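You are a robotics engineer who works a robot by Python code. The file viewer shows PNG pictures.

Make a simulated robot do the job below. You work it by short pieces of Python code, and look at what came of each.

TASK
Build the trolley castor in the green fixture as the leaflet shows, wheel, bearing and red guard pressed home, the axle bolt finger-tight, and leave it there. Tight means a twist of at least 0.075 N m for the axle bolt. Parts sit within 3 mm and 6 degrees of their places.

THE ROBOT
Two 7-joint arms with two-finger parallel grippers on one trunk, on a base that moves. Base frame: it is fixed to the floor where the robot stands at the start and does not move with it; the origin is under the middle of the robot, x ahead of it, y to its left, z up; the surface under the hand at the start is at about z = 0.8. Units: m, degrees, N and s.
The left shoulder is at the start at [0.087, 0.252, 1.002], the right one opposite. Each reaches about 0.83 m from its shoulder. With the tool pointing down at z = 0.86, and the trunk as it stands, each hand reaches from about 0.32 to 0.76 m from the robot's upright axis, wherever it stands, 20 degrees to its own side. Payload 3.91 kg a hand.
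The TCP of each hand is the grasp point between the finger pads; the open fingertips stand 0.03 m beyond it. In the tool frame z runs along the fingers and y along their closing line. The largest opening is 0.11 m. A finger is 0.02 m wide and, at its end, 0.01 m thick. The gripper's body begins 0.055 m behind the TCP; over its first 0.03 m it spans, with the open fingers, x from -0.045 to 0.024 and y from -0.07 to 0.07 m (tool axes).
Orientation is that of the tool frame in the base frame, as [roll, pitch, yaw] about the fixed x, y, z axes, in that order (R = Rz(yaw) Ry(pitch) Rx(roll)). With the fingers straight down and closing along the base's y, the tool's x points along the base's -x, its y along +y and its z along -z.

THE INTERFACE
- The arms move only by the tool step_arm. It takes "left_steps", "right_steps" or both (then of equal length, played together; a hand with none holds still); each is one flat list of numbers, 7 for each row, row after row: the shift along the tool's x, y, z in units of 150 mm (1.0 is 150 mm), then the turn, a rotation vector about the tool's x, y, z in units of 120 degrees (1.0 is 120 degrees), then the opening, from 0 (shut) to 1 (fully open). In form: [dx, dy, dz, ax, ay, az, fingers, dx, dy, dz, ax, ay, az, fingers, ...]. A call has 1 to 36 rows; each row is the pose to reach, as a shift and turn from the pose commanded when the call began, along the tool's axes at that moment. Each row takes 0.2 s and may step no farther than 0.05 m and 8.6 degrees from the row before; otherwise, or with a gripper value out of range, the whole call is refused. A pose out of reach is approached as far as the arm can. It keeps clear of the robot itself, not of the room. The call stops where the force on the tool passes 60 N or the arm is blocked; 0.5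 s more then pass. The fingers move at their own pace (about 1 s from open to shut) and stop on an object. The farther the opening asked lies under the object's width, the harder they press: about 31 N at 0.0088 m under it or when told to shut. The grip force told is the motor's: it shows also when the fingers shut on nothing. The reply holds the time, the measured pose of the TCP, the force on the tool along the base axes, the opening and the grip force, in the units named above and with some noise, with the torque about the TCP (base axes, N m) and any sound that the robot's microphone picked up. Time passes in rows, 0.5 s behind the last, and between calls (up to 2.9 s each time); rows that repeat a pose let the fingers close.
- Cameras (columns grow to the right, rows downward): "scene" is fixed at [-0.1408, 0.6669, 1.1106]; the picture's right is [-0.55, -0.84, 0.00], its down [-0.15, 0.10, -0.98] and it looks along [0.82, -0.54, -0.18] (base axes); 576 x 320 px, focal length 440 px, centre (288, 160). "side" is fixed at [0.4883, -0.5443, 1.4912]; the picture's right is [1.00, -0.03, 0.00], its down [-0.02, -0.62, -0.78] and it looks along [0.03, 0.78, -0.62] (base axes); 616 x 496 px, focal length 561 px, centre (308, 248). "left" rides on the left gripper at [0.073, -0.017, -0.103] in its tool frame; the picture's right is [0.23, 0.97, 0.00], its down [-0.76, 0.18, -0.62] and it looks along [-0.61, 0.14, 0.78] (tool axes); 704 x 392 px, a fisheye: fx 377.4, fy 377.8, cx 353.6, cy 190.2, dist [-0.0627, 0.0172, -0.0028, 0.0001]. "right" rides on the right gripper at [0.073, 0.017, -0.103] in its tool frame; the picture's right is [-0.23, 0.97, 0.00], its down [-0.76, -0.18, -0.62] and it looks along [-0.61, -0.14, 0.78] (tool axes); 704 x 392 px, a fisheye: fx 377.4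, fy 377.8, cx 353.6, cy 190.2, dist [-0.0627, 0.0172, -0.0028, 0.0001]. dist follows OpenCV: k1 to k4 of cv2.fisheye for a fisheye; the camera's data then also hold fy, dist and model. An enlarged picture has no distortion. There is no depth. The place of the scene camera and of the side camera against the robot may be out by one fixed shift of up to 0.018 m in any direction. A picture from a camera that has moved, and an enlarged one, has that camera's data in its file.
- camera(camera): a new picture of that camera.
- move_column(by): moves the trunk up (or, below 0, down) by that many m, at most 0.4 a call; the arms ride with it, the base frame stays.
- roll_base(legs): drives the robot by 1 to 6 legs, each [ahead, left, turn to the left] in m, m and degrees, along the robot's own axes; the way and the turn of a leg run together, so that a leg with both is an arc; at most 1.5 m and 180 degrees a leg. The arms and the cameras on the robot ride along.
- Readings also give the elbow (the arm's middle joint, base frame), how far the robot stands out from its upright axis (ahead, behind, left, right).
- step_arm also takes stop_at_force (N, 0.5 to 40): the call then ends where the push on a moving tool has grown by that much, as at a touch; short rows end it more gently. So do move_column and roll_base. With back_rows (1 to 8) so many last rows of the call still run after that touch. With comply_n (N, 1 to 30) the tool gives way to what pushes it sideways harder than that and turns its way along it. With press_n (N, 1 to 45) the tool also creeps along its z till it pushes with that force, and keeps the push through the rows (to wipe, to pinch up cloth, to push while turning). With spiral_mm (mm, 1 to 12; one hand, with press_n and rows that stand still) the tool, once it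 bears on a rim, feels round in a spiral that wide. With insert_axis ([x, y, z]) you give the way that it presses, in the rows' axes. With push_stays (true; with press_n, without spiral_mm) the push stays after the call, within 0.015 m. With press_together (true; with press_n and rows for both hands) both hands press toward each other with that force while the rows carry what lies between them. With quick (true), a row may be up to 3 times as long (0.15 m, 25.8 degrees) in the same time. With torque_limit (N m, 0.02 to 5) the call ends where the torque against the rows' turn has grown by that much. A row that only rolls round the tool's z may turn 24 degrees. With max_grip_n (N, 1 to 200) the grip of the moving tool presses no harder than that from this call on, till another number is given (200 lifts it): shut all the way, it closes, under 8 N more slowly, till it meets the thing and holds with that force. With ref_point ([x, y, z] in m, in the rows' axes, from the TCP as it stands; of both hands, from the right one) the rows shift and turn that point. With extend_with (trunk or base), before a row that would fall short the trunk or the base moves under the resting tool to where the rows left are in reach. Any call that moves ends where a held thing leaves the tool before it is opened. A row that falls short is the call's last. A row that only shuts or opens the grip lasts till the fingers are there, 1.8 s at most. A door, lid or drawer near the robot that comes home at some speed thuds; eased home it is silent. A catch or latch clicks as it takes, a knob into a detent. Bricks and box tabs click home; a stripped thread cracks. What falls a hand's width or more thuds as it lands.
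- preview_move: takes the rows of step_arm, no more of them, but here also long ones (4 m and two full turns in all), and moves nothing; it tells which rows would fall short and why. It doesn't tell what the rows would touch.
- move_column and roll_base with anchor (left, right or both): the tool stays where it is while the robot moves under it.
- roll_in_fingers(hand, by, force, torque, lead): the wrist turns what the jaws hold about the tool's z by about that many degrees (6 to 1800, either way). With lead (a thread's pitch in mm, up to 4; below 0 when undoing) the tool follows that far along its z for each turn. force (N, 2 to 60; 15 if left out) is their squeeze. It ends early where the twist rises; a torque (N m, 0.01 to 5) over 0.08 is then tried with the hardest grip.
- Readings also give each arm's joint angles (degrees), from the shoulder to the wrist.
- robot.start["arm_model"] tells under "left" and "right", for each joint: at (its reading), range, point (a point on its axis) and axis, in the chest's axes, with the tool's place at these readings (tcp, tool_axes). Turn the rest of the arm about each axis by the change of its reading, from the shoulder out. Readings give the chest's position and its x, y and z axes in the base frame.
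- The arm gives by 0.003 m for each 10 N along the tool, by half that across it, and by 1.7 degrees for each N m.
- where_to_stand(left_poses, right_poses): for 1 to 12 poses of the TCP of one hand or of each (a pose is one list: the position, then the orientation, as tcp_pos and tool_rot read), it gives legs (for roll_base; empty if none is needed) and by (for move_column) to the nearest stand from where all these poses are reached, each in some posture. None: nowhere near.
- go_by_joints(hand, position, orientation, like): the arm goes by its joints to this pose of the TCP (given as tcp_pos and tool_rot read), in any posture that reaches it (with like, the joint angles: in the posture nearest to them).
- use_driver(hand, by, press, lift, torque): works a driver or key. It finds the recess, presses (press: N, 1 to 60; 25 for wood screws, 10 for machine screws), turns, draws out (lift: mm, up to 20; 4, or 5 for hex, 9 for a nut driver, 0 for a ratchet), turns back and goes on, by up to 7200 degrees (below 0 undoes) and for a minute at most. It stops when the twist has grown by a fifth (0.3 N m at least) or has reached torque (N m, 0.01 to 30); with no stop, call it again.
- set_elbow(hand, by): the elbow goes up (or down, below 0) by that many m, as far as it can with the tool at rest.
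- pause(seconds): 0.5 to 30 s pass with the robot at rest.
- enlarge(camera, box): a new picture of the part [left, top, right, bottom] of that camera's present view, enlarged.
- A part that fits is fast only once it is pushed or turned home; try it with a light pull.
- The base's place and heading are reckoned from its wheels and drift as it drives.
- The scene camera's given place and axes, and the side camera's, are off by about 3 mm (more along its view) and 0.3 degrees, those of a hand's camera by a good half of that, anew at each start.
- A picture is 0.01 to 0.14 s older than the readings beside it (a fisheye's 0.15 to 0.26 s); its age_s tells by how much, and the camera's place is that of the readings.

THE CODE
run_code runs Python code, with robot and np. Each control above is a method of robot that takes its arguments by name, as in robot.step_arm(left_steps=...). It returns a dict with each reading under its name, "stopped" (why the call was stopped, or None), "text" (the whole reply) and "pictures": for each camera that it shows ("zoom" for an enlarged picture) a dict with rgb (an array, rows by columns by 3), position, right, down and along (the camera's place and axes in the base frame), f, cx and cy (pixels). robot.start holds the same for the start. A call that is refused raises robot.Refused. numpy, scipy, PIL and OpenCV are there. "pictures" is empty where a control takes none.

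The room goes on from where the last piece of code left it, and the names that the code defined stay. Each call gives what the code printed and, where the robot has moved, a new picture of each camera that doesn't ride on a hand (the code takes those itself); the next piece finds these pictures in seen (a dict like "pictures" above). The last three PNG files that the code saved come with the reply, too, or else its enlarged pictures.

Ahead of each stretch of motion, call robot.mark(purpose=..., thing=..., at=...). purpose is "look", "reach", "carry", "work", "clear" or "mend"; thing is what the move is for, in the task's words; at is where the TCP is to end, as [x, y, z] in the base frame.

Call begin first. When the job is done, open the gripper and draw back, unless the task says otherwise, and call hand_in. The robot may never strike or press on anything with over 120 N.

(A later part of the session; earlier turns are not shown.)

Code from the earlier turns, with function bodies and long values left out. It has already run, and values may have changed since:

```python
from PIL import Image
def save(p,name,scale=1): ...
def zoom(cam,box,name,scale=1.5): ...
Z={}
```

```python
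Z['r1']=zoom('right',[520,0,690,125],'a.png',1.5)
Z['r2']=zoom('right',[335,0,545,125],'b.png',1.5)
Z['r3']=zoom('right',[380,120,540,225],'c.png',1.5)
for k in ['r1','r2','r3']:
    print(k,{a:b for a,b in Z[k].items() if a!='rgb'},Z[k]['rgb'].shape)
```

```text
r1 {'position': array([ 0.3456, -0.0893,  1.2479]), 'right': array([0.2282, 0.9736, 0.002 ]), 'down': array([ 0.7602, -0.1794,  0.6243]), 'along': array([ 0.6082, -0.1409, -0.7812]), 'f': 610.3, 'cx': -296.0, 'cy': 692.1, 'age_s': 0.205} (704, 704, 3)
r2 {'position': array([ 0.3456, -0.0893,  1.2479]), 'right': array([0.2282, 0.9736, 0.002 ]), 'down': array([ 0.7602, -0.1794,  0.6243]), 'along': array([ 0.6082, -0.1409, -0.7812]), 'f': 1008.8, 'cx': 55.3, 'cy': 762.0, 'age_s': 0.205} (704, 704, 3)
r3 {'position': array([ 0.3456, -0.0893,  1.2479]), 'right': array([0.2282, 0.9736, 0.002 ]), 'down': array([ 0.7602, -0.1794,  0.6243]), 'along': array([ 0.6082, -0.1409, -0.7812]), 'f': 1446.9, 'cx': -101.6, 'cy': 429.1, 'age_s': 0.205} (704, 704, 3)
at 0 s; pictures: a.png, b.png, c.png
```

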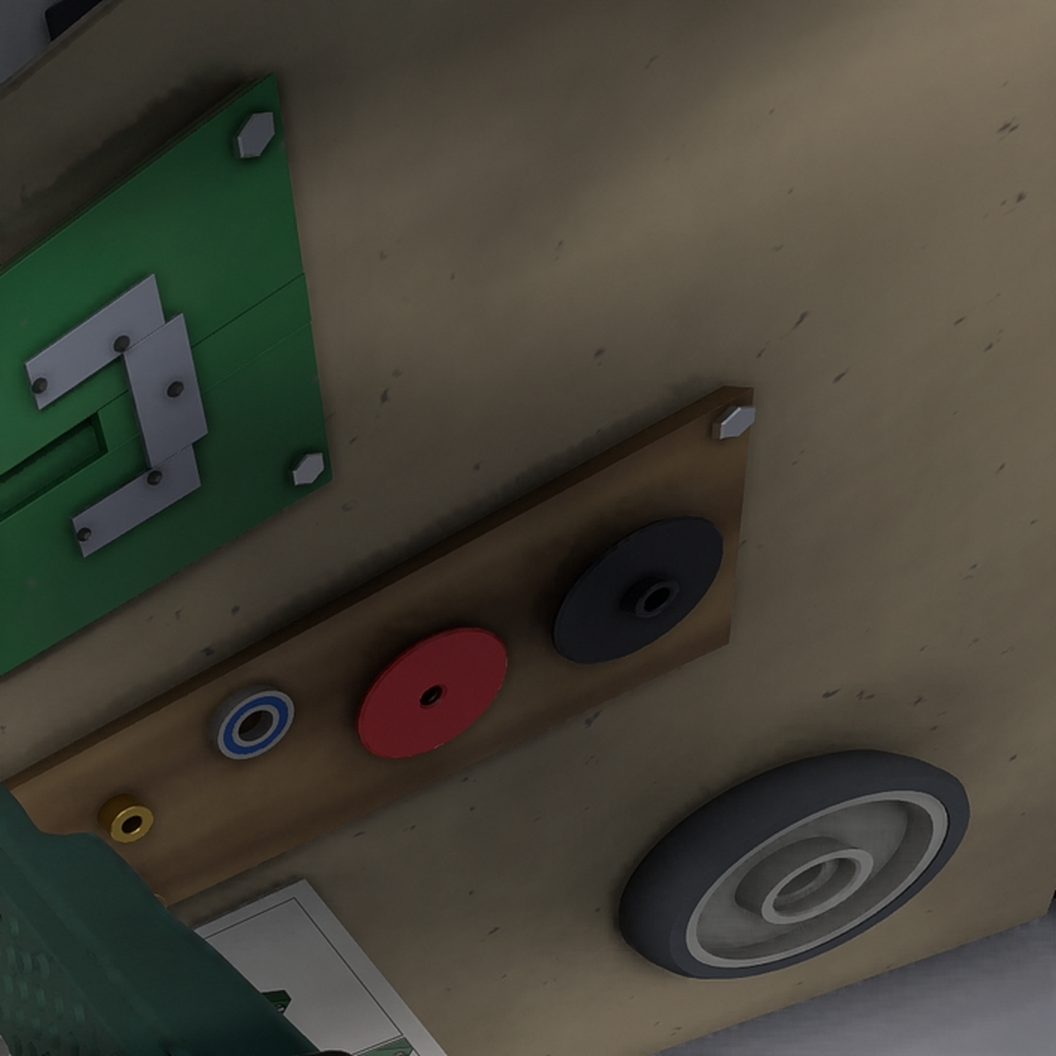

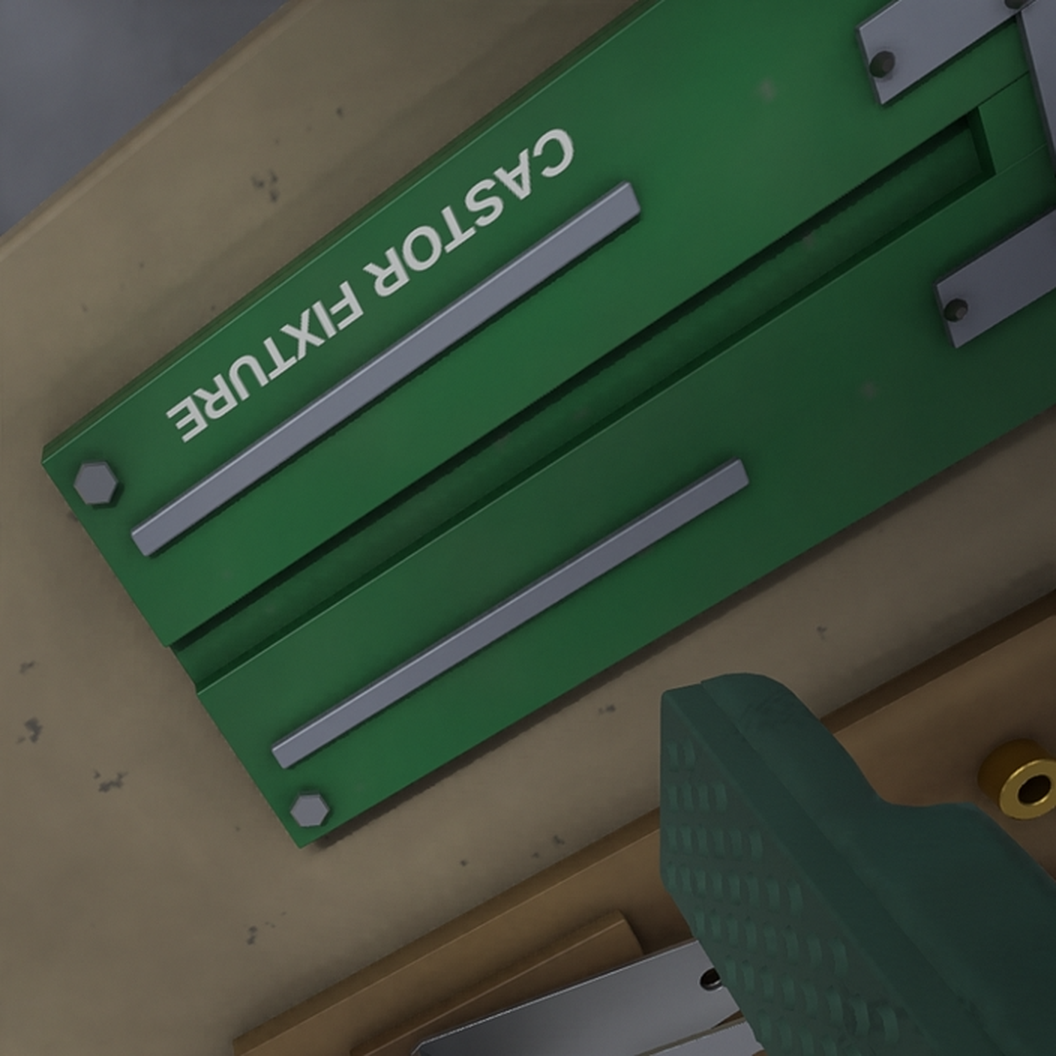

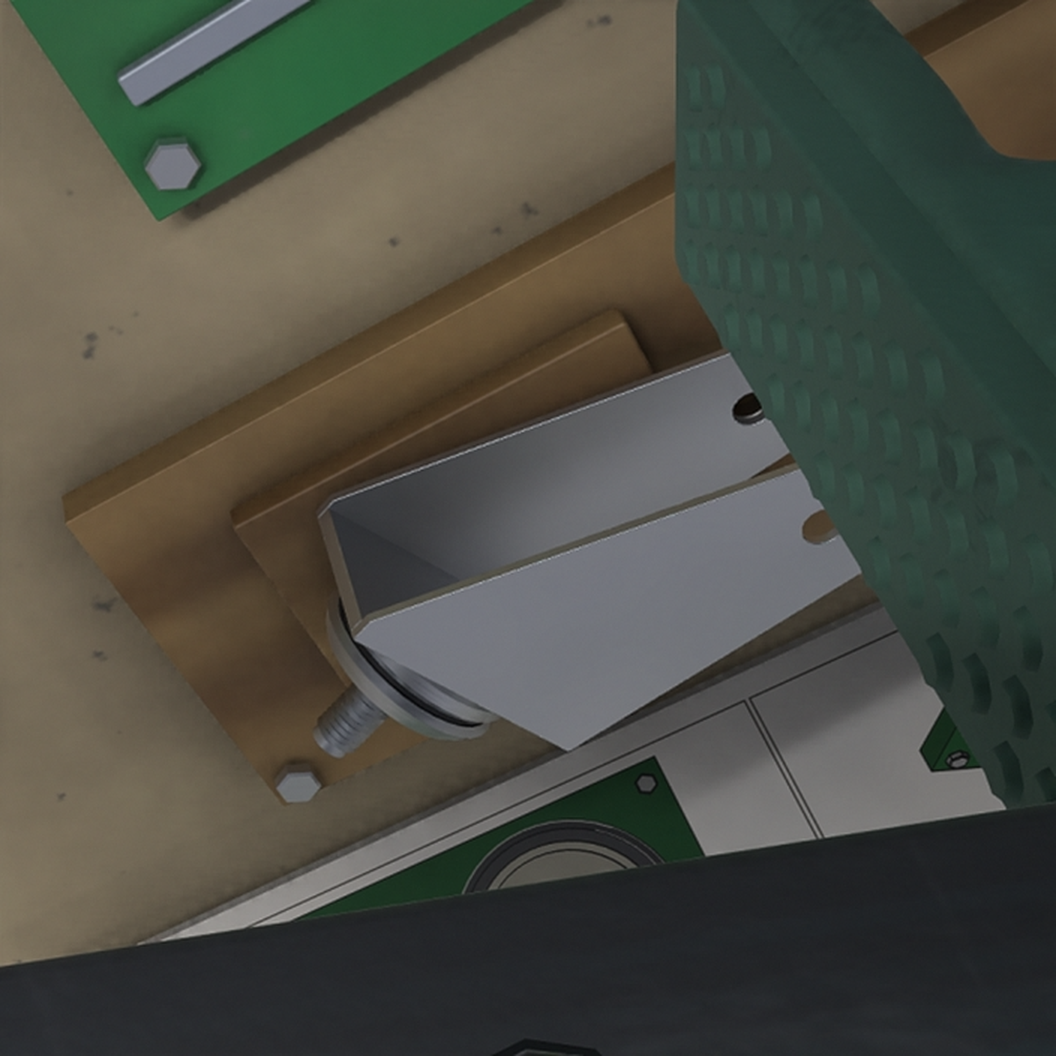

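```python
from scipy.spatial.transform import Rotation as Rot
from scipy.optimize import least_squares
import cv2
np.set_printoptions(precision=4,suppress=True,linewidth=150)
SC={k:(2 if k[0]=='c' else 1.5) for k in Z}
CAM={'s':'side','c':'scene','l':'left','r':'right'}
obs={
'black':{'s1':(355.5,190),'c1':(381,315),'l1':(826,672),'r1':(656.5,598)},
'red':{'s1':(501,412),'c1':(696,236),'l1':(539,702),'r1':(432,695)},
'bear':{'s1':(521.5,654),'s2':(215.5,260),'c1':(1071,191),'c2':(300.5,532),'l1':(245.5,623.5),'l2':(950,468),'r1':(255.5,724)},
'spacer':{'s2':(422.5,409),'c2':(427,400),'l1':(33,724),'l2':(804,538),'r1':(132,824),'r2':(1034,789)},
'bolt':{'s2':(667.5,242),'c2':(272,152),'l2':(786,693)},
'bb1':{'s1':(99.5,214),'c1':(457,574),'l1':(944.5,421.5),'r1':(737,421)},
'bb2':{'s3':(823,662),'r3':(298,786)},
'fA':{'sn':(637,96),'c3':(117,375),'l1':(183,116),'l2':(908,122),'r1':(309,468)},
'fB':{'c3':(668,502),'r1':(257,134)},
'fC':{'c3':(676,66),'l2':(90,274),'r2':(309,811),'r3':(172,167)},
'wheel':{'cw':(556,242),'sw':(463.5,317),'lw':(490.5,606),'r1':(817,886)},
'fh_top':{'s3':(287,113),'c2':(653,66),'l2':(492,663),'r3':(820,527)},
'fh_bot':{'c2':(650,291),'l2':(584,604),'s3':(265,254)},
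'n1':{'sn':(214.5,364),'c3':(654,430),'r1':(154,274)},
'n2':{'sn':(618,244),'c3':(286,349),'r1':(201,486),'l2':(760,69)},
'n3':{'sn':(708,403),'c3':(387,289),'r1':(85,557),'r2':(956,348),'l2':(618,97)},
'n4':{'sn':(293,533),'c3':(744,363),'r1':(26,364),'r2':(860,26)},
'n5':{'sn':(384,504),'c3':(666,347),'r1':(40,409),'r2':(884,103)},
'n6':{'sn':(620,431),'c3':(460,303),'r1':(73,516),'r2':(936,284),'l2':(578,22)},
'n7':{'sn':(295,315),'c3':(557,421),'r1':(184,313)},
'n8':{'sn':(520,249),'c3':(349,375),'r1':(207,434)},
}
def camRT(p):
    R=np.array([p['right'],p['down'],p['along']]).T
    U,_,Vt=np.linalg.svd(R); return U@Vt,np.array(p['position'],float)
def corr(p,c):
    R,t=camRT(p)
    if c is None: return R,t
    return R@Rot.from_rotvec(c[3:]).as_matrix(), t+R@c[:3]
def proj(p,X,c=None):
    R,t=corr(p,c); q=(np.atleast_2d(X)-t)@R
    return np.stack([p['f']*q[:,0]/q[:,2]+p['cx'],p.get('fy',p['f'])*q[:,1]/q[:,2]+p['cy']],1)
def ray(p,uv,c=None):
    R,t=corr(p,c); d=R@np.array([(uv[0]-p['cx'])/p['f'],(uv[1]-p['cy'])/p['f'],1]); return t,d/np.linalg.norm(d)
def tri(rays):
    A=np.zeros((3,3));b=np.zeros(3)
    for t,d in rays:
        M=np.eye(3)-np.outer(d,d);A+=M;b+=M@t
    X=np.linalg.solve(A,b)
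    return X,[round(1000*np.linalg.norm(np.cross(X-t,d)),2) for t,d in rays]
X0={}
for n,o in obs.items():
    X0[n],e=tri([ray(Z[k],np.array(v)/SC[k]) for k,v in o.items()]); 
    hk=[k for k in o if k[0] in 'lr']
    print(n,X0[n],e, tri([ray(Z[k],np.array(o[k])/SC[k]) for k in hk]) if len(set(k[0] for k in hk))>1 else '')
names=list(obs); cams=['s','c','l','r']
def res(x):
    C={c:x[6*i:6*i+6] for i,c in enumerate(cams)}; sh=x[24:27]; P=x[27:].reshape(-1,3)
    r=[]
    for n,X in zip(names,P):
        for k,v in obs[n].items():
            r+=list((proj(Z[k],X,C[k[0]])[0]-np.array(v)/SC[k])/0.7)
    for c,k in (('s','s1'),('c','c1')):
        R,_=camRT(Z[k]); r+=list((C[c][:3]-R.T@sh)/np.array([.003,.003,.005]))+list(C[c][3:]/np.radians(0.3))
    for c in 'lr': r+=list(C[c][:3]/0.0015)+list(C[c][3:]/np.radians(0.18))
    r+=list(sh/0.01)
    return np.array(r)
s=least_squares(res,np.r_[np.zeros(27),np.concatenate([X0[n] for n in names])],x_scale=0.001)
C={c:s.x[6*i:6*i+6] for i,c in enumerate(cams)}; P=dict(zip(names,s.x[27:].reshape(-1,3)))
print(s.cost,len(s.fun),s.x[24:27])
for c in cams: print(c,C[c][:3]*1000,np.degrees(C[c][3:]))
for n in names: print(n,P[n],[np.round(proj(Z[k],P[n],C[k[0]])[0]-np.array(v)/SC[k],1) for k,v in obs[n].items()])
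```

```text
black [0.5423 0.334  0.8421] [np.float64(5.96), np.float64(2.76), np.float64(4.42), np.float64(2.82)] (array([0.5417, 0.336 , 0.8363]), [np.float64(1.01), np.float64(1.01)])
red [0.5694 0.2649 0.8334] [np.float64(6.17), np.float64(3.56), np.float64(4.98), np.float64(2.79)] (array([0.5693, 0.2667, 0.8271]), [np.float64(1.09), np.float64(1.09)])
bear [0.5679 0.1938 0.8286] [np.float64(6.12), np.float64(6.18), np.float64(4.24), np.float64(4.39), np.float64(5.28), np.float64(5.84), np.float64(2.75)] (array([0.5672, 0.1952, 0.8219]), [np.float64(0.55), np.float64(1.22), np.float64(1.77)])
spacer [0.6032 0.1424 0.833 ] [np.float64(7.21), np.float64(5.91), np.float64(4.32), np.float64(4.46), np.float64(1.38), np.float64(1.65)] (array([0.6039, 0.1431, 0.828 ]), [np.float64(1.49), np.float64(1.71), np.float64(1.63), np.float64(1.58)])
bolt [0.6479 0.1468 0.8726] [np.float64(6.43), np.float64(4.95), np.float64(7.37)] 
bb1 [0.4855 0.3511 0.8245] [np.float64(5.67), np.float64(2.68), np.float64(3.97), np.float64(3.23)] (array([0.4846, 0.3535, 0.8181]), [np.float64(0.68), np.float64(0.68)])
bb2 [ 0.7583 -0.0587  0.8199] [np.float64(3.79), np.float64(3.79)] 
fA [0.4627 0.1922 0.8269] [np.float64(6.09), np.float64(5.92), np.float64(3.25), np.float64(3.62), np.float64(2.89)] (array([0.4625, 0.1927, 0.8208]), [np.float64(0.4), np.float64(0.61), np.float64(0.96)])
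fB [0.3544 0.144  0.8298] [np.float64(1.05), np.float64(1.05)] 
fC [ 0.5626 -0.0689  0.8269] [np.float64(4.76), np.float64(5.29), np.float64(0.98), np.float64(0.88)] (array([ 0.5658, -0.0688,  0.8209]), [np.float64(1.7), np.float64(0.9), np.float64(0.8)])
wheel [0.7153 0.48   0.8413] [np.float64(1.87), np.float64(6.52), np.float64(5.38), np.float64(2.11)] (array([0.7132, 0.4806, 0.8381]), [np.float64(1.65), np.float64(1.65)])
fh_top [0.6535 0.0514 0.8762] [np.float64(6.41), np.float64(5.09), np.float64(6.12), np.float64(1.87)] (array([0.6544, 0.052 , 0.8699]), [np.float64(1.68), np.float64(1.68)])
fh_bot [0.6535 0.0521 0.8303] [np.float64(5.27), np.float64(6.28), np.float64(6.01)] 
n1 [0.3868 0.1182 0.8294] [np.float64(5.36), np.float64(3.89), np.float64(1.72)] 
n2 [0.4596 0.1507 0.8266] [np.float64(5.75), np.float64(5.27), np.float64(1.87), np.float64(5.02)] (array([0.4593, 0.1523, 0.8202]), [np.float64(1.03), np.float64(1.03)])
n3 [0.476  0.1083 0.8261] [np.float64(6.07), np.float64(5.33), np.float64(1.24), np.float64(1.48), np.float64(5.36)] (array([0.4764, 0.1098, 0.8199]), [np.float64(0.7), np.float64(0.72), np.float64(1.39)])
n4 [0.4026 0.0764 0.8293] [np.float64(5.86), np.float64(3.54), np.float64(1.12), np.float64(1.61)] 
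n5 [0.4183 0.0827 0.8294] [np.float64(5.89), np.float64(3.81), np.float64(1.31), np.float64(1.3)] 
n6 [0.4598 0.102  0.826 ] [np.float64(6.27), np.float64(5.33), np.float64(1.84), np.float64(1.59), np.float64(5.56)] (array([0.4599, 0.1035, 0.8193]), [np.float64(0.23), np.float64(1.05), np.float64(1.23)])
n7 [0.4008 0.1305 0.8294] [np.float64(5.41), np.float64(3.95), np.float64(1.78)] 
n8 [0.4422 0.1466 0.8291] [np.float64(5.26), np.float64(3.33), np.float64(2.15)] 
41.952725327786766 193 [ 0.0002  0.001  -0.0098]
s [-1.6139  7.1206  1.7595] [-0.0179 -0.2224  0.1718]
c [-3.2644 11.5943  4.4984] [ 0.1162 -0.0808  0.0813]
l [-0.3682  0.2522 -1.2284] [-0.1068  0.0915 -0.0907]
r [ 0.5563 -0.2894  0.9176] [ 0.1597 -0.0984 -0.0511]
black [0.542  0.3361 0.8345] [array([0.2, 0.3]), array([ 0.1, -0.2]), array([ 0.3, -0.1]), array([0.1, 0. ])]
red [0.5695 0.2664 0.8262] [array([0.2, 0.1]), array([0.2, 0.1]), array([-0. , -0.2]), array([0.5, 0.3])]
bear [0.5681 0.1946 0.8211] [array([-0.1, -0.2]), array([-0.3, -0.2]), array([0.6, 0.2]), array([0.2, 0.4]), array([0.3, 0.1]), array([-0.1,  1.3]), array([-0.1,  0.5])]
spacer [0.604  0.1426 0.8274] [array([0. , 0.3]), array([-0. ,  0.1]), array([-0.3,  0.1]), array([-0.1,  0.5]), array([-0.1, -0.2]), array([ 0.5, -0.3])]
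bolt [0.6488 0.1471 0.8653] [array([-0.8, -0.2]), array([0.2, 1.4]), array([-0.9,  2.5])]
bb1 [0.4847 0.3534 0.8169] [array([ 0.3, -0.2]), array([0.2, 0.5]), array([-0.4, -0.1]), array([0.7, 0.4])]
bb2 [ 0.7544 -0.0609  0.816 ] [array([ 0.1, -0.1]), array([-0.1, -0.1])]
fA [0.4627 0.192  0.8204] [array([ 0.4, -0.2]), array([0.2, 0.2]), array([ 0.4, -0.5]), array([-0.5, -0.1]), array([0.1, 0.7])]
fB [0.3548 0.1495 0.8205] [array([0.3, 0.1]), array([0.3, 0.3])]
fC [ 0.5654 -0.0691  0.8202] [array([ 0.1, -1.1]), array([ 0.9, -0.8]), array([-0.1, -0. ]), array([-0.3,  0.2])]
wheel [0.7155 0.4825 0.8344] [array([-0.6, -0.7]), array([-0.2, -0.1]), array([-0. , -0.5]), array([-0.9, -0. ])]
fh_top [0.6543 0.0518 0.8696] [array([0.6, 0.5]), array([ 0.3, -0.5]), array([-0.1, -0.1]), array([ 0.6, -0.5])]
fh_bot [0.654  0.0522 0.823 ] [array([-0.,  0.]), array([-0. , -0.3]), array([ 0.2, -0.1])]
n1 [0.385  0.1225 0.8193] [array([-0. ,  0.2]), array([-0.2, -0.2]), array([ 0. , -0.2])]
n2 [0.4591 0.1515 0.8193] [array([0.1, 0.1]), array([-0.3, -0.6]), array([-0.5, -0.4]), array([ 0.4, -0.3])]
n3 [0.4759 0.1091 0.8193] [array([ 0.5, -0.1]), array([-0.2, -0.3]), array([-0.6, -0.1]), array([-0. , -0.3]), array([ 0.2, -0.5])]
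n4 [0.4016 0.08   0.8191] [array([-0.5, -0.3]), array([0.3, 0.5]), array([ 0.1, -0.5]), array([0., 1.])]
n5 [0.4176 0.0863 0.8192] [array([-0.2, -0.3]), array([-0.9, -0.2]), array([-0.1, -0.2]), array([-0.8, -0.3])]
n6 [0.4597 0.1028 0.8192] [array([-0.2, -0.2]), array([0.7, 0.7]), array([-0.3,  1.5]), array([ 0.5, -0.3]), array([-0.2,  0.2])]
n7 [0.399  0.1347 0.8193] [array([-0.3,  0.3]), array([-0.9, -0.5]), array([-0.5, -0.4])]
n8 [0.4407 0.1508 0.8192] [array([0.3, 0.5]), array([-0.3, -0.5]), array([ 0.3, -0.9])]
at 0 s; pictures: none, as the robot has not moved
```

```python
def T(o):
    return tri([ray(Z[k],np.array(v)/SC[k],C[k[0]]) for k,v in o.items()])
def onz(k,uv,z):
    t,d=ray(Z[k],np.array(uv)/SC[k],C[k[0]]); return t+d*(z-t[2])/d[2]
for a,b in [('n1','n2'),('n4','n3'),('fB','fA'),('fC','fA')]:
    d=P[b]-P[a]; print(a,b,np.degrees(np.arctan2(d[1],d[0])),np.linalg.norm(d))
pins={'p0':{'sn':(420,291),'c3':(468,365)},
'p1':{'sn':(309,377),'c3':(618,373)},
'p2':{'sn':(576,298),'c3':(380,321)},
'p3':{'sn':(337,491),'c3':(698,337)},
'p4':{'sn':(656,393),'c3':(423,281)}}
PP=np.array([T(o)[0] for o in pins.values()]); print(PP,[T(o)[1] for o in pins.values()])
def circ(Q):
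    Q=np.array(Q)[:,:2]; s=least_squares(lambda x:np.linalg.norm(Q-x[:2],axis=1)-x[2],np.r_[Q.mean(0),0.02]); return s.x,s.fun*1000
print(circ(PP))
th=np.radians(21.45); U=np.array([np.cos(th),np.sin(th),0]); V=np.array([-np.sin(th),np.cos(th),0]); 
N0=np.r_[circ(PP)[0][:2],0.8192]
def fx(X): X=np.array(X)-N0; return np.round(1000*np.array([X@U,X@V,X[2]]),1)
for n in P: print(n,fx(P[n]))
for q in PP: print(fx(q))
more={'plate cornerA top':{'sn':(676,68),'c3':(42,403),'l1':(263,172),'r1':(328,483)},
'plate cornerA bot':{'c3':(43,474),'l1':(292,164)},
'board corner top':{'s1':(56,221),'c1':(465,638),'l1':(974,374),'r1':(753,388)},
'slot1':{'sn':(424,422),'r2':(978,107)},'slot2':{'sn':(510,396),'r2':(996,173),'c3':(487,358)},
'rail far top':{'c3':(491,226),'r2':(748,482),'l2':(455,138),'sn':(835,603)},
'rail far top in':{'c3':(521,229),'r2':(740,462),'l2':(438,107),'sn':(797,616)},
'fork c1 top':{'s3':(410,466),'r3':(354,640),'l2':(179,624)},
'fork c2 top':{'s3':(574,289),'r3':(569,750),'l2':(385,761)},
'fork c1 bot':{'s3':(383,611),'r3':(318,512)},
'pad c':{'s3':(163,358),'r3':(626,321),'c2':(843,318),'l2':(487,518)},
'pad c2':{'s3':(402,693),'r3':(238,527),'c2':(1065,217)},
'pad c bot':{'c2':(843,351),'r3':(618,308)},
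'leaf corner':{'s2':(679,129),'c1':(487,179),'r1':(305,881),'l1':(497,992)},
}
for n,o in more.items(): X,e=T(o); P[n]=X; print(n,X,fx(X),e)
```

```text
n1 n2 21.380776155689258 0.07962850868088886
n4 n3 21.424313101107472 0.07976286630635064
fB fA 21.515500420231 0.11607675437112253
fC fA 111.46500209633786 0.28060258749685074
[[0.4225 0.1358 0.8236]
 [0.4031 0.1141 0.8236]
 [0.4516 0.1328 0.8237]
 [0.4095 0.0854 0.8235]
 [0.4663 0.1078 0.8234]] [[np.float64(0.05), np.float64(0.05)], [np.float64(0.07), np.float64(0.07)], [np.float64(0.01), np.float64(0.01)], [np.float64(0.14), np.float64(0.14)], [np.float64(0.1), np.float64(0.1)]]
(array([0.4342, 0.1059, 0.0321]), array([-0.0291,  0.0861, -0.0444, -0.0618,  0.0492]))
black [184.5 174.8  15.3]
red [184.6  99.9   7. ]
bear [157.1  33.6   1.9]
spacer [171.5 -27.9   8.2]
bolt [214.8 -40.1  46.1]
bb1 [137.5 211.9  -2.3]
bb2 [ 237.  -272.3   -3.2]
fA [58.1 69.8  1.2]
fB [-58.   69.6   1.3]
fC [  58.1 -210.8    1. ]
wheel [399.5 247.7  15.2]
fh_top [ 185.1 -130.8   50.4]
fh_bot [ 184.9 -130.3    3.8]
n1 [-39.7  33.4   0.1]
n2 [39.9 33.4  0.1]
n3 [ 40.  -12.2   0.1]
n4 [-39.8 -12.2  -0.1]
n5 [-22.6 -12.2  -0. ]
n6 [ 22.6 -12.2  -0. ]
n7 [-22.2  39.7   0.1]
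n8 [22.5 39.4  0. ]
[ 0.1 32.1  4.4]
[-26.   19.1   4.4]
[26.  18.7  4.5]
[-30.5 -10.    4.3]
[ 30.6 -10.    4.2]
plate cornerA top [0.4705 0.2048 0.8152] [70.  78.8 -4. ] [np.float64(0.73), np.float64(0.33), np.float64(0.24), np.float64(0.85)]
plate cornerA bot [0.4702 0.2048 0.8   ] [ 69.7  78.9 -19.2] [np.float64(0.14), np.float64(0.14)]
board corner top [0.4747 0.3578 0.8121] [129.8 219.7  -7.1] [np.float64(0.21), np.float64(0.3), np.float64(0.42), np.float64(0.37)]
slot1 [0.424  0.1093 0.8163] [-8.3  6.9 -2.9] [np.float64(0.17), np.float64(0.17)]
slot2 [0.4391 0.1152 0.8162] [ 7.9  6.9 -3. ] [np.float64(0.31), np.float64(0.16), np.float64(0.35)]
rail far top [0.4977 0.0589 0.8191] [ 41.9 -67.   -0.1] [np.float64(0.84), np.float64(0.19), np.float64(0.88), np.float64(0.54)]
rail far top in [0.491  0.0563 0.8193] [ 34.8 -66.9   0.1] [np.float64(0.56), np.float64(0.64), np.float64(0.05), np.float64(0.26)]
fork c1 top [ 0.6626 -0.0481  0.8692] [ 156.2 -226.8   50. ] [np.float64(0.52), np.float64(0.52), np.float64(0.09)]
fork c2 top [ 0.7077 -0.002   0.8696] [ 215.1 -200.4   50.4] [np.float64(1.04), np.float64(0.73), np.float64(1.75)]
fork c1 bot [ 0.6629 -0.0474  0.82  ] [ 156.8 -226.2    0.8] [np.float64(0.05), np.float64(0.05)]
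pad c [0.6265 0.0249 0.8196] [ 149.4 -145.6    0.4] [np.float64(0.33), np.float64(0.31), np.float64(0.22), np.float64(0.3)]
pad c2 [ 0.6631 -0.0672  0.8193] [ 149.7 -244.8    0.1] [np.float64(0.46), np.float64(0.79), np.float64(0.44)]
pad c bot [0.6265 0.025  0.813 ] [ 149.4 -145.6   -6.2] [np.float64(0.44), np.float64(0.44)]
leaf corner [0.6734 0.2505 0.8055] [275.5  47.2 -13.7] [np.float64(0.72), np.float64(0.73), np.float64(0.94), np.float64(0.41)]
at 0 s; pictures: none, as the robot has not moved
```

```python
from PIL import ImageDraw
EZ=np.array([0,0,1.])
def F(u,v,z): return np.r_[(N0+U*u/1000+V*v/1000)[:2],z]
def ortho(p,c,ctr,half,ppm=8,ax=None,gain=1.0,grid=5,name=None):
    a,b=ax if ax is not None else (U,V)
    n=int(2*half*ppm); g=(np.arange(n)+.5)/ppm-half
    A,B=np.meshgrid(g,-g); X=ctr+(A.reshape(-1,1)*a+B.reshape(-1,1)*b)/1000
    uv=(proj(p,X,c)-0.5).reshape(n,n,2).astype(np.float32)
    im=cv2.remap(p['rgb'],uv[...,0],uv[...,1],cv2.INTER_CUBIC)
    im=(255*np.clip((im/255.)**(1/gain),0,1)).astype(np.uint8)
    I=Image.fromarray(im); d=ImageDraw.Draw(I)
    if grid:
        m=int(half//grid)
        for i in range(-m,m+1):
            for j in range(-m,m+1):
                x=(i*grid+half)*ppm;y=(half-j*grid)*ppm
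                d.ellipse([x-1,y-1,x+1,y+1],fill=(255,0,255) if i==0 or j==0 else (255,255,0))
            if i%2==0:
                d.text(((i*grid+half)*ppm-6,0),str(i*grid),fill=(255,255,255)); d.text((0,(half-i*grid)*ppm-5),str(i*grid),fill=(255,255,255))
    if name: I.save(name)
    return I
def sheet(ims,name,cols=3):
    w=max(i.width for i in ims);h=max(i.height for i in ims);rows=-(-len(ims)//cols)
    S=Image.new('RGB',(w*min(cols,len(ims)),h*rows))
    for k,i in enumerate(ims): S.paste(i,((k%cols)*w,(k//cols)*h))
    S.save(name)
def O(k,ctr,half,ppm,**kw): return ortho(Z[k],C[k[0]],ctr,half,ppm,**kw)
sheet([O('l1',np.r_[P['black'][:2],0.8262],35,7,gain=2),O('s1',P['red'],35,7,gain=1.5),O('l1',P['bear'],17.5,14,gain=1.5),O('s2',P['spacer'],17.5,14,gain=1.5),O('s2',P['bolt'],17.5,14,gain=1.5),O('s1',P['black'],17.5,14,gain=2.5)],'a.png')
sheet([O('lw',P['wheel'],55,7,gain=1.5),O('sw',P['wheel'],55,7,gain=1.5)],'b.png')
sheet([O('s3',F(185,-190,0.8696),85,5,gain=1.5),O('r3',F(185,-190,0.8696),85,5,gain=1.2)],'c.png')
```

```text
at 0 s; pictures: a.png, b.png, c.png
```

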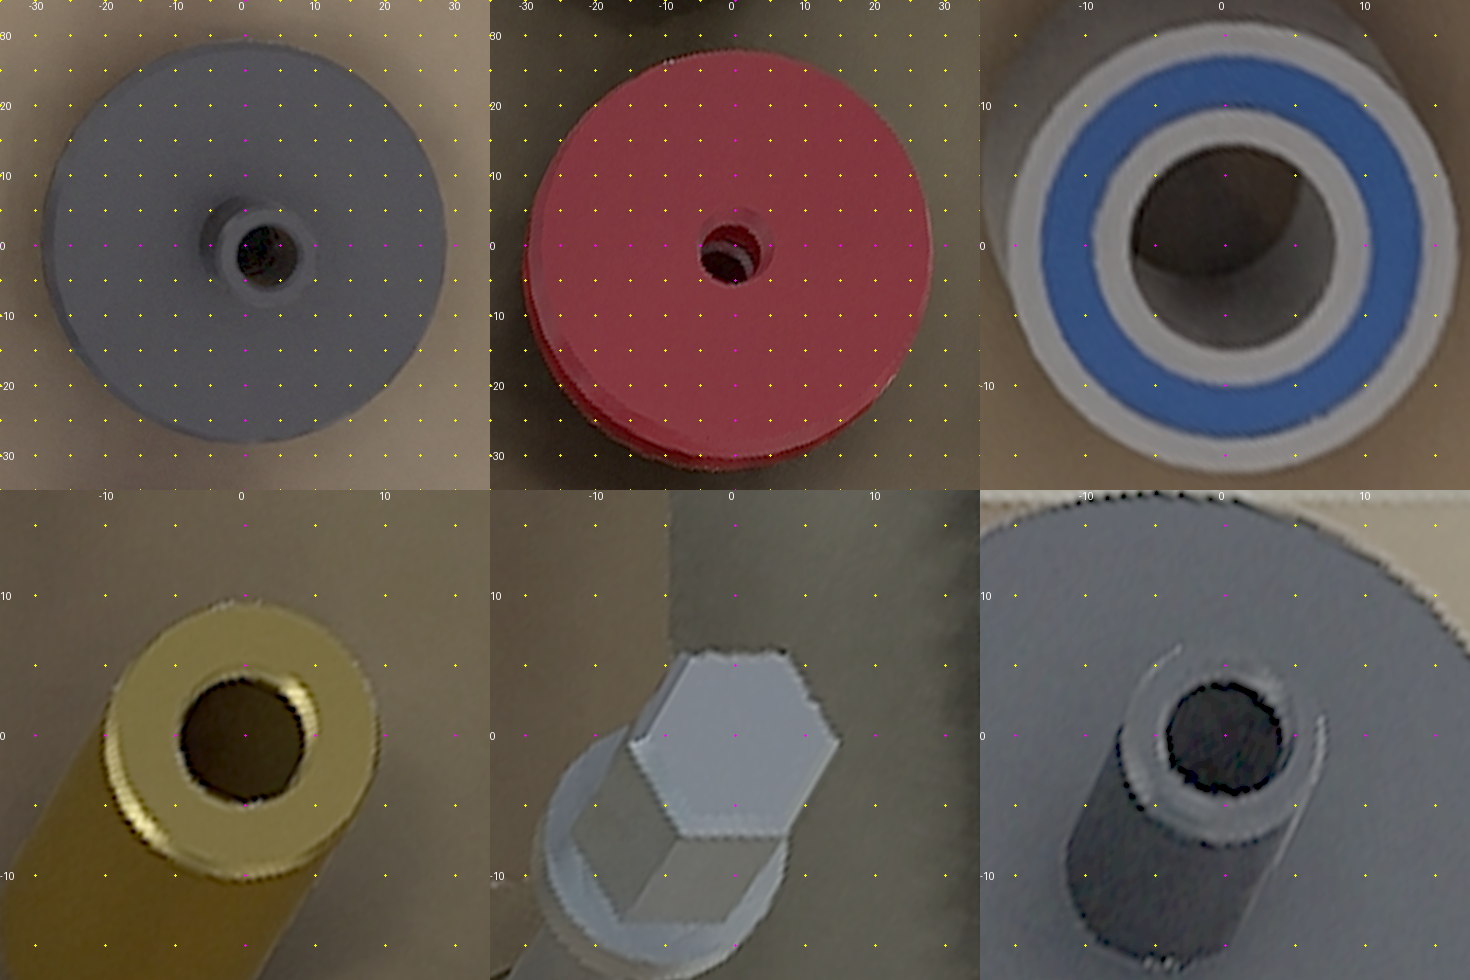

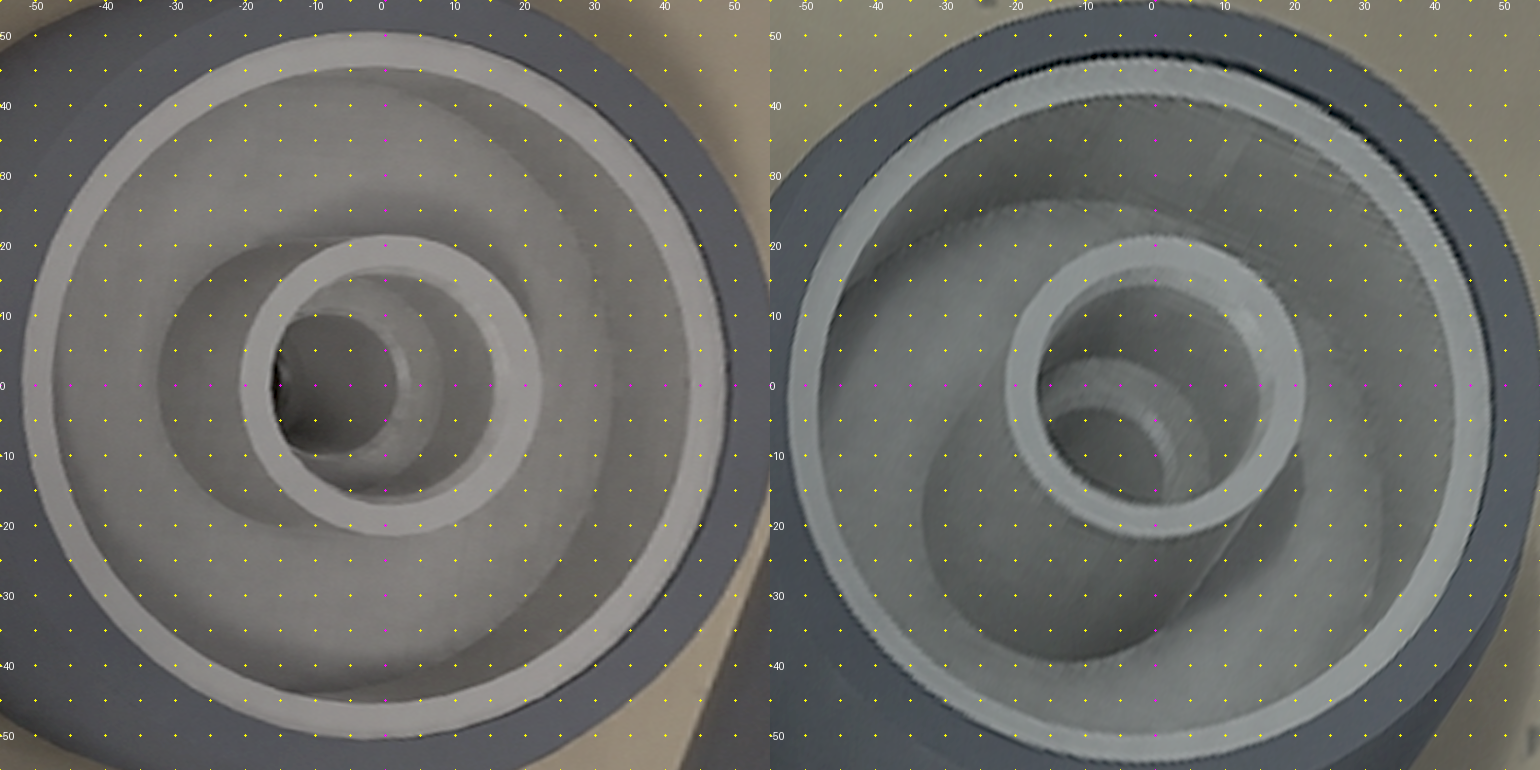

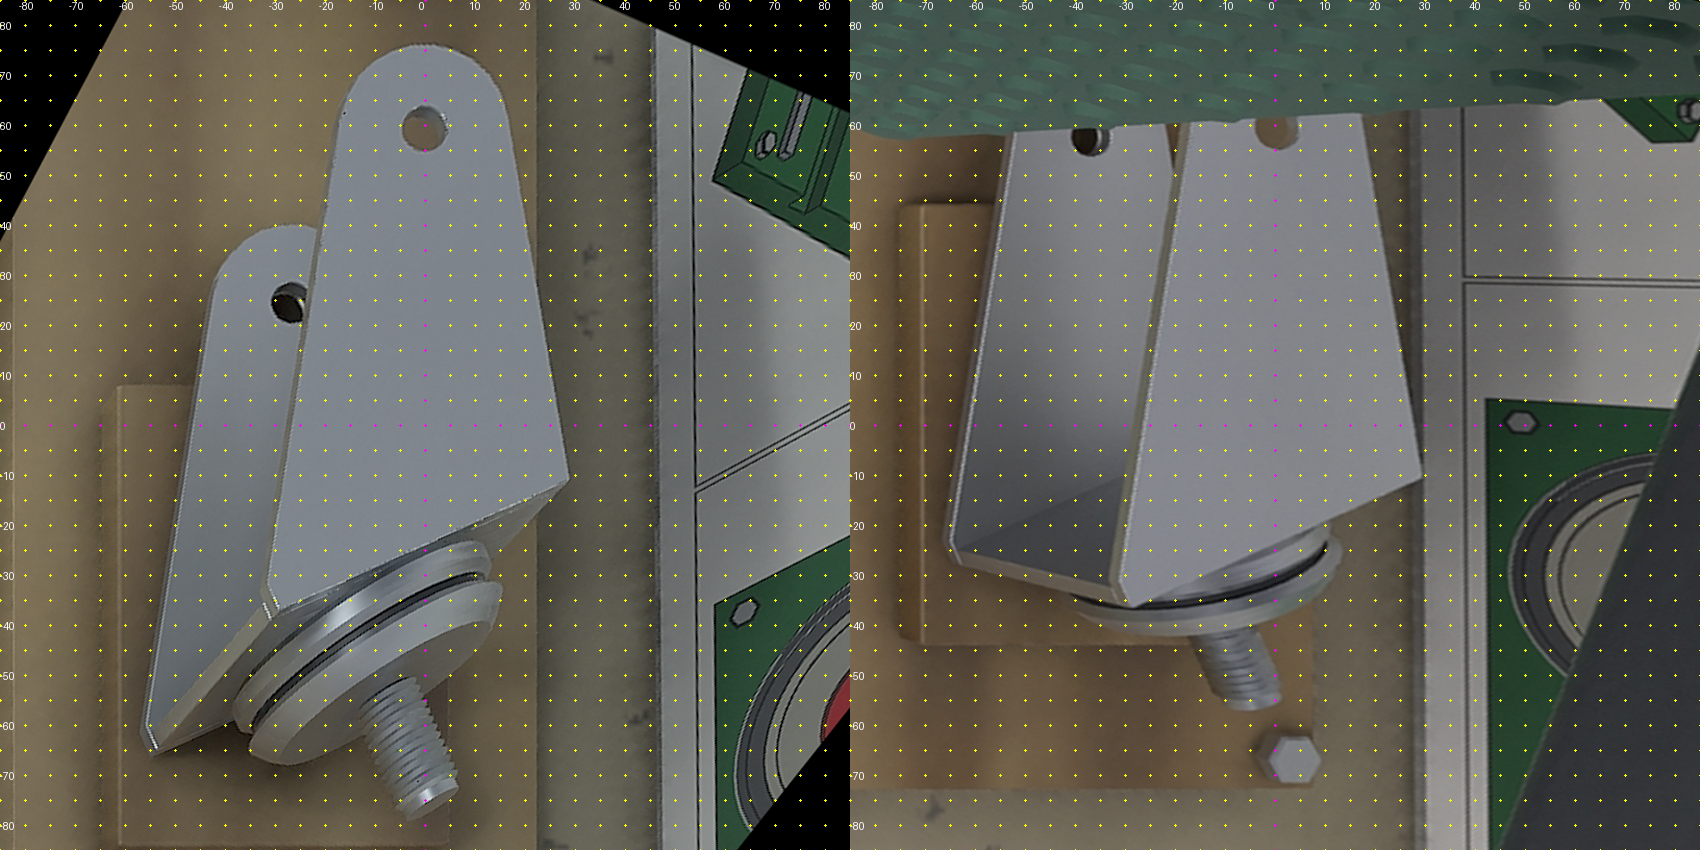

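```python
def Rdown(yaw): return Rot.from_euler('xyz',[180,0,180+yaw],degrees=True)
def eul(yaw): return [180,0,180+yaw]
ST=robot.start
CMD={h:(np.array(ST[h+'_tcp_pos']),Rot.from_euler('xyz',ST[h+'_tool_rot'],degrees=True)) for h in ('left','right')}
def row(h,p,R,op):
    p0,R0=CMD[h]
    return list(R0.inv().apply(np.array(p)-p0)/0.15)+list(np.degrees((R0.inv()*R).as_rotvec())/120)+[float(np.clip(op/0.11,0,1))]
for yaw in (0,21,45,70,-30):
    r=robot.preview_move(left_steps=row('left',[0.7155,0.4825,0.852],Rdown(yaw),0.056)); print(yaw,r['text'])
print(robot.where_to_stand(left_poses=[[0.7155,0.4825,0.852]+eul(21)])['text'])
print(robot.where_to_stand(left_poses=[[0.7155,0.4825,0.852]+eul(21),[0.7155,0.4825,0.92]+eul(21),[0.4342,0.1059,0.85]+eul(21),[0.542,0.336,0.85]+eul(21),[0.604,0.1426,0.85]+eul(21)],right_poses=[[0.685,-0.025,0.86]+eul(31),[0.649,0.147,0.89]+eul(51),[0.4342,0.1059,0.9]+eul(21)])['text'])
Z['cf']=zoom('scene',[175,55,285,116],'a.png',2); SC['cf']=2
Z['sf']=zoom('side',[230,55,332,137],'b.png'); SC['sf']=1.5
zoom('side',[150,215,290,328],'c.png');
```

```text
0 left hand would fall short: row 1 (row 1: joint 2 at its end (1 is at the shoulder); short by 0.047 m and 0.0 degrees; no clear posture reaches the last pose from here; it does with the base 0.1 m ahead and 0.0 to the left; it does with the tool turned by [21.0, -21.0, 0.0] degrees about the base axes; with extend_with the robot looks for a place from which the rows are in reach)
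21 left hand would fall short: row 1 (row 1: joint 2 at its end (1 is at the shoulder); short by 0.047 m and 3.0 degrees; no clear posture reaches the last pose from here; it does with the base 0.1 m ahead and 0.0 to the left; it does with the tool turned by [11.0, -28.0, 0.0] degrees about the base axes; with extend_with the robot looks for a place from which the rows are in reach)
45 left hand would fall short: row 1 (row 1: joint 2 at its end (1 is at the shoulder); short by 0.047 m and 6.0 degrees; no clear posture reaches the last pose from here; it does with the base 0.1 m ahead and 0.0 to the left; it does with the tool turned by [21.0, -21.0, 0.0] degrees about the base axes; with extend_with the robot looks for a place from which the rows are in reach)
70 left hand would fall short: row 1 (row 1: joint 2 at its end (1 is at the shoulder); short by 0.049 m and 9.0 degrees; no clear posture reaches the last pose from here; it does with the base 0.1 m ahead and 0.0 to the left; it does with the tool turned by [13.0, -27.0, 0.0] degrees about the base axes; with extend_with the robot looks for a place from which the rows are in reach)
-30 left hand would fall short: row 1 (row 1: joint 2 at its end (1 is at the shoulder); short by 0.052 m and 5.0 degrees; no clear posture reaches the last pose from here; it does with the base 0.1 m ahead and 0.0 to the left; it does with the tool turned by [8.0, -29.0, 0.0] degrees about the base axes; with extend_with the robot looks for a place from which the rows are in reach)
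legs: [[0.15, 0.075, 0.0]]
by: 0.0
legs: [[0.225, 0.075, 0.0]]
by: 0.2
at 0 s; pictures: scene, side, a.png, b.png, c.png
```

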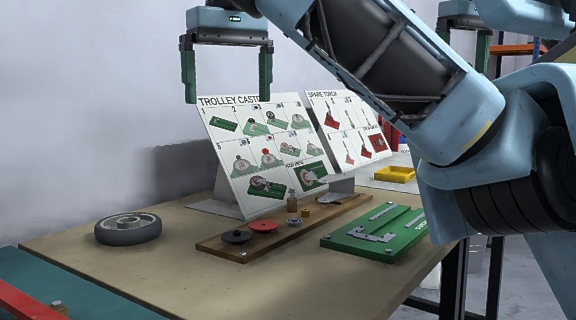

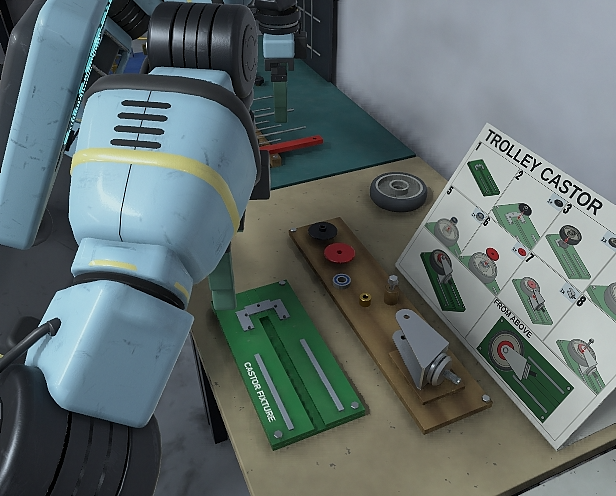

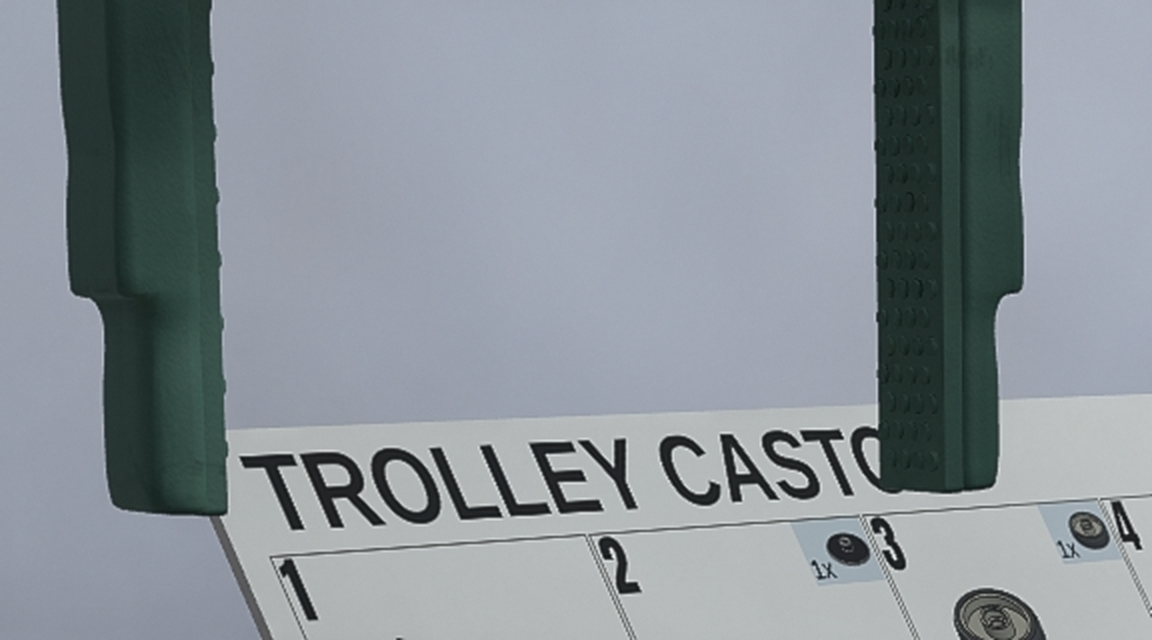

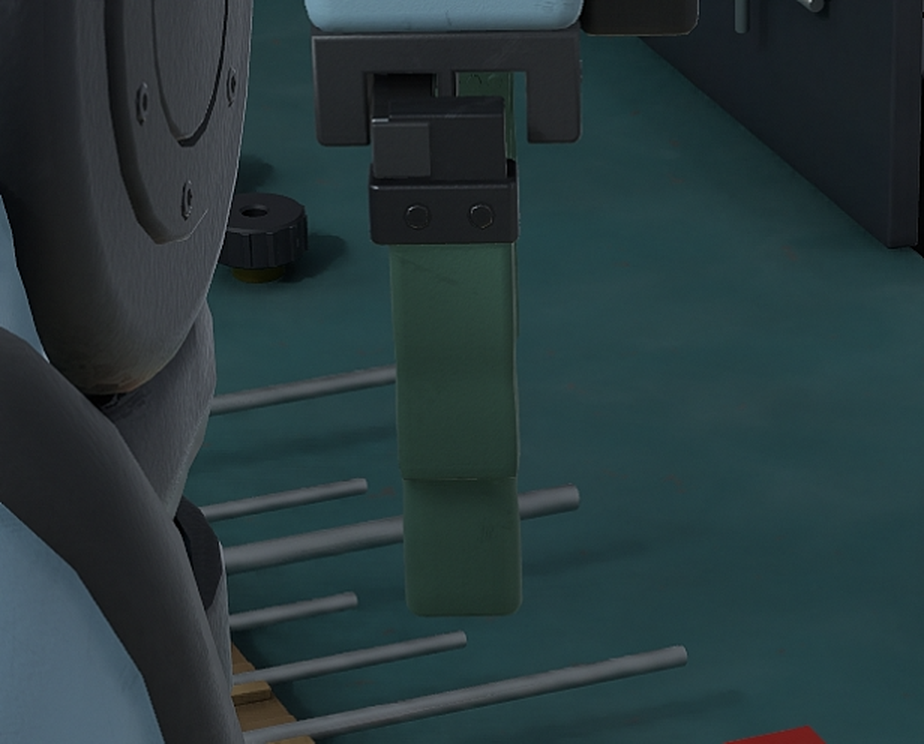

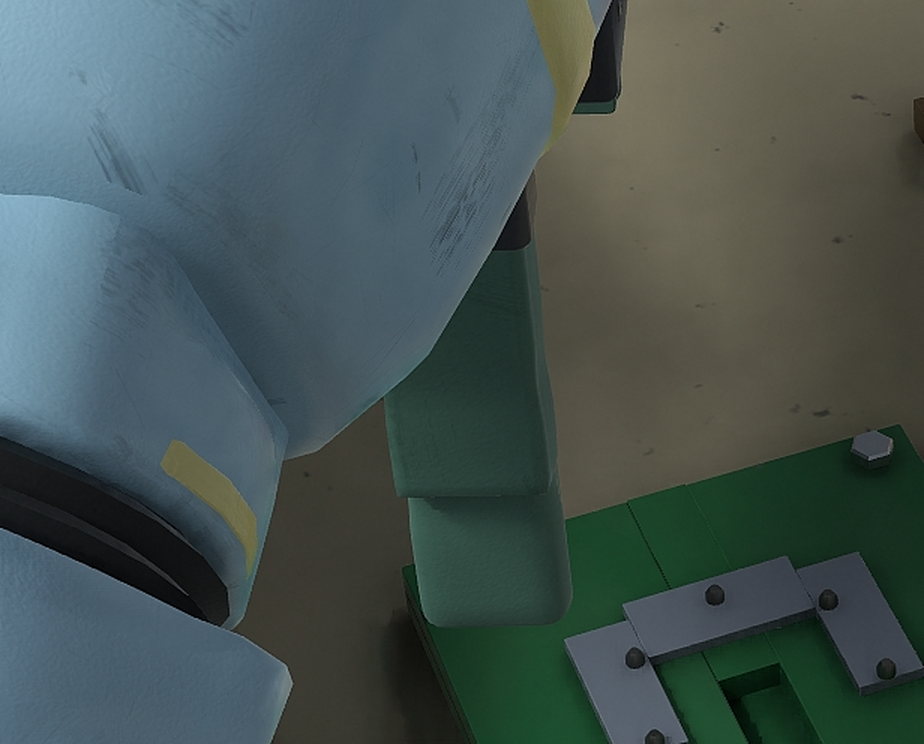

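```python
AM=ST['arm_model']
def fk(h,q,chest=None):
    m=AM[h]; Tm=np.eye(4); pts=[]
    for i in range(7):
        a=np.array(m['axis'][i]);a/=np.linalg.norm(a);p=np.array(m['point'][i])
        pts.append((Tm@np.r_[p,1])[:3])
        R=Rot.from_rotvec(a*np.radians(q[i]-m['at'][i])).as_matrix()
        A=np.eye(4);A[:3,:3]=R;A[:3,3]=p-R@p;Tm=Tm@A
    pts.append((Tm@np.r_[m['tcp'],1])[:3])
    ch=chest or ST
    Rc=np.array(ch['chest axes']).T;pc=np.array(ch['chest position'])
    return np.array([Rc@p+pc for p in pts]),Rc@Tm[:3,:3]@np.array(m['tool_axes']).T
print(fk('left',ST['left_joint angles']))
def test(stand,seq,h='left'):
    Rb=Rot.from_euler('z',stand[2],degrees=True); rows=[]
    for p,y in seq:
        q=Rb.inv().apply(np.array(p)-np.r_[stand[:2],0]); rows+=row(h,q,Rdown(y-stand[2]),0.05)
    return robot.preview_move(**{h+'_steps':rows})['text']
def at(n,z): return np.r_[P[n][:2],z]
P['nest']=N0
for stand in ([0.012,0.05,-20],[0.03,0.05,-18],[0.08,0.03,0]):
  for y in (21.45,-20,-68.5):
    seq=[(at('black',0.92),y),(at('black',0.855),y),(at('black',0.9),y),(at('nest',0.9),y),(at('nest',0.853),y),(at('nest',0.9),y),(at('wheel',0.92),y),(at('wheel',0.85),y),(at('wheel',0.92),y),(at('nest',0.92),y),(at('nest',0.87),y),(at('spacer',0.92),y),(at('spacer',0.85),y),(at('nest',0.92),y),(F(185,-210,0.93),-58.7),(F(185,-210,0.86),-58.7),(F(0,-170,0.9),-58.7),(F(0,-170,0.855),-58.7),(F(0,-80,0.855),-58.7),(at('bolt',0.95),-38.5),(at('bolt',0.885),-38.5),(at('nest',0.98),-38.5),(at('nest',0.895),-38.5)]
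    print(stand,y,test(stand,seq))
zoom('side',[0,250,306,496],'a.png')
zoom('scene',[380,190,576,320],'b.png',2)
zoom('right',[0,0,300,250],'c.png',1.3);
```

```text
(array([[0.0877, 0.1827, 1.0022],
       [0.0877, 0.2527, 1.0022],
       [0.1106, 0.3285, 1.063 ],
       [0.1908, 0.4926, 1.2107],
       [0.2845, 0.4716, 1.2473],
       [0.4679, 0.3794, 1.2858],
       [0.4678, 0.3794, 1.2308],
       [0.4677, 0.3793, 1.0958]]), array([[-1.0001, -0.0013, -0.001 ],
       [-0.0013,  1.    , -0.0001],
       [ 0.001 , -0.0002, -1.0001]]))
[0.012, 0.05, -20] 21.45 left hand would fall short: row 15, 16, 17, 18, 19 (row 15: joint 2 at its end (1 is at the shoulder); short by 0.087 m and 25.0 degrees; another posture of the arm reaches the last pose; with extend_with the robot looks for a place from which the rows are in reach)
[0.012, 0.05, -20] -20 left hand would fall short: row 15, 16, 17, 18, 19 (row 15: joint 2 at its end (1 is at the shoulder); short by 0.092 m and 12.0 degrees; another posture of the arm reaches the last pose; with extend_with the robot looks for a place from which the rows are in reach)
[0.012, 0.05, -20] -68.5 left hand would fall short: row 15, 16, 17, 18, 19 (row 15: joint 2 at its end (1 is at the shoulder); short by 0.089 m and 3.0 degrees; another posture of the arm reaches the last pose; with extend_with the robot looks for a place from which the rows are in reach)
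[0.03, 0.05, -18] 21.45 left hand would fall short: row 15, 16, 17, 18, 19 (row 15: joint 2 at its end (1 is at the shoulder); short by 0.108 m and 31.0 degrees; another posture of the arm reaches the last pose; with extend_with the robot looks for a place from which the rows are in reach)
[0.03, 0.05, -18] -20 left hand would fall short: row 15, 16, 17, 18, 19 (row 15: joint 2 at its end (1 is at the shoulder); short by 0.111 m and 15.0 degrees; another posture of the arm reaches the last pose; with extend_with the robot looks for a place from which the rows are in reach)
[0.03, 0.05, -18] -68.5 left hand would fall short: row 15, 16, 17, 18, 19 (row 15: joint 2 at its end (1 is at the shoulder); short by 0.111 m and 3.0 degrees; another posture of the arm reaches the last pose; with extend_with the robot looks for a place from which the rows are in reach)
[0.08, 0.03, 0] 21.45 left hand would fall short: row 4, 5, 6, 10, 11, 12, 13, 14, 15, 16, 17, 18, 19, 20, 21, 22, 23 (row 4: joint 2 at its end (1 is at the shoulder); short by 0.029 m and 0.0 degrees; another posture of the arm reaches the last pose; with extend_with the robot looks for a place from which the rows are in reach)
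[0.08, 0.03, 0] -20 left hand would fall short: row 4, 5, 6, 10, 11, 12, 13, 14, 15, 16, 17, 18, 19, 20, 21, 22, 23 (row 4: joint 2 at its end (1 is at the shoulder); short by 0.029 m and 0.0 degrees; another posture of the arm reaches the last pose; with extend_with the robot looks for a place from which the rows are in reach)
[0.08, 0.03, 0] -68.5 left hand would fall short: row 4, 5, 6, 10, 11, 12, 13, 14, 15, 16, 17, 18, 19, 20, 21, 22, 23 (row 4: joint 2 at its end (1 is at the shoulder); short by 0.027 m and 0.0 degrees; another posture of the arm reaches the last pose; with extend_with the robot looks for a place from which the rows are in reach)
at 0 s; pictures: scene, side, a.png, b.png, c.png
```

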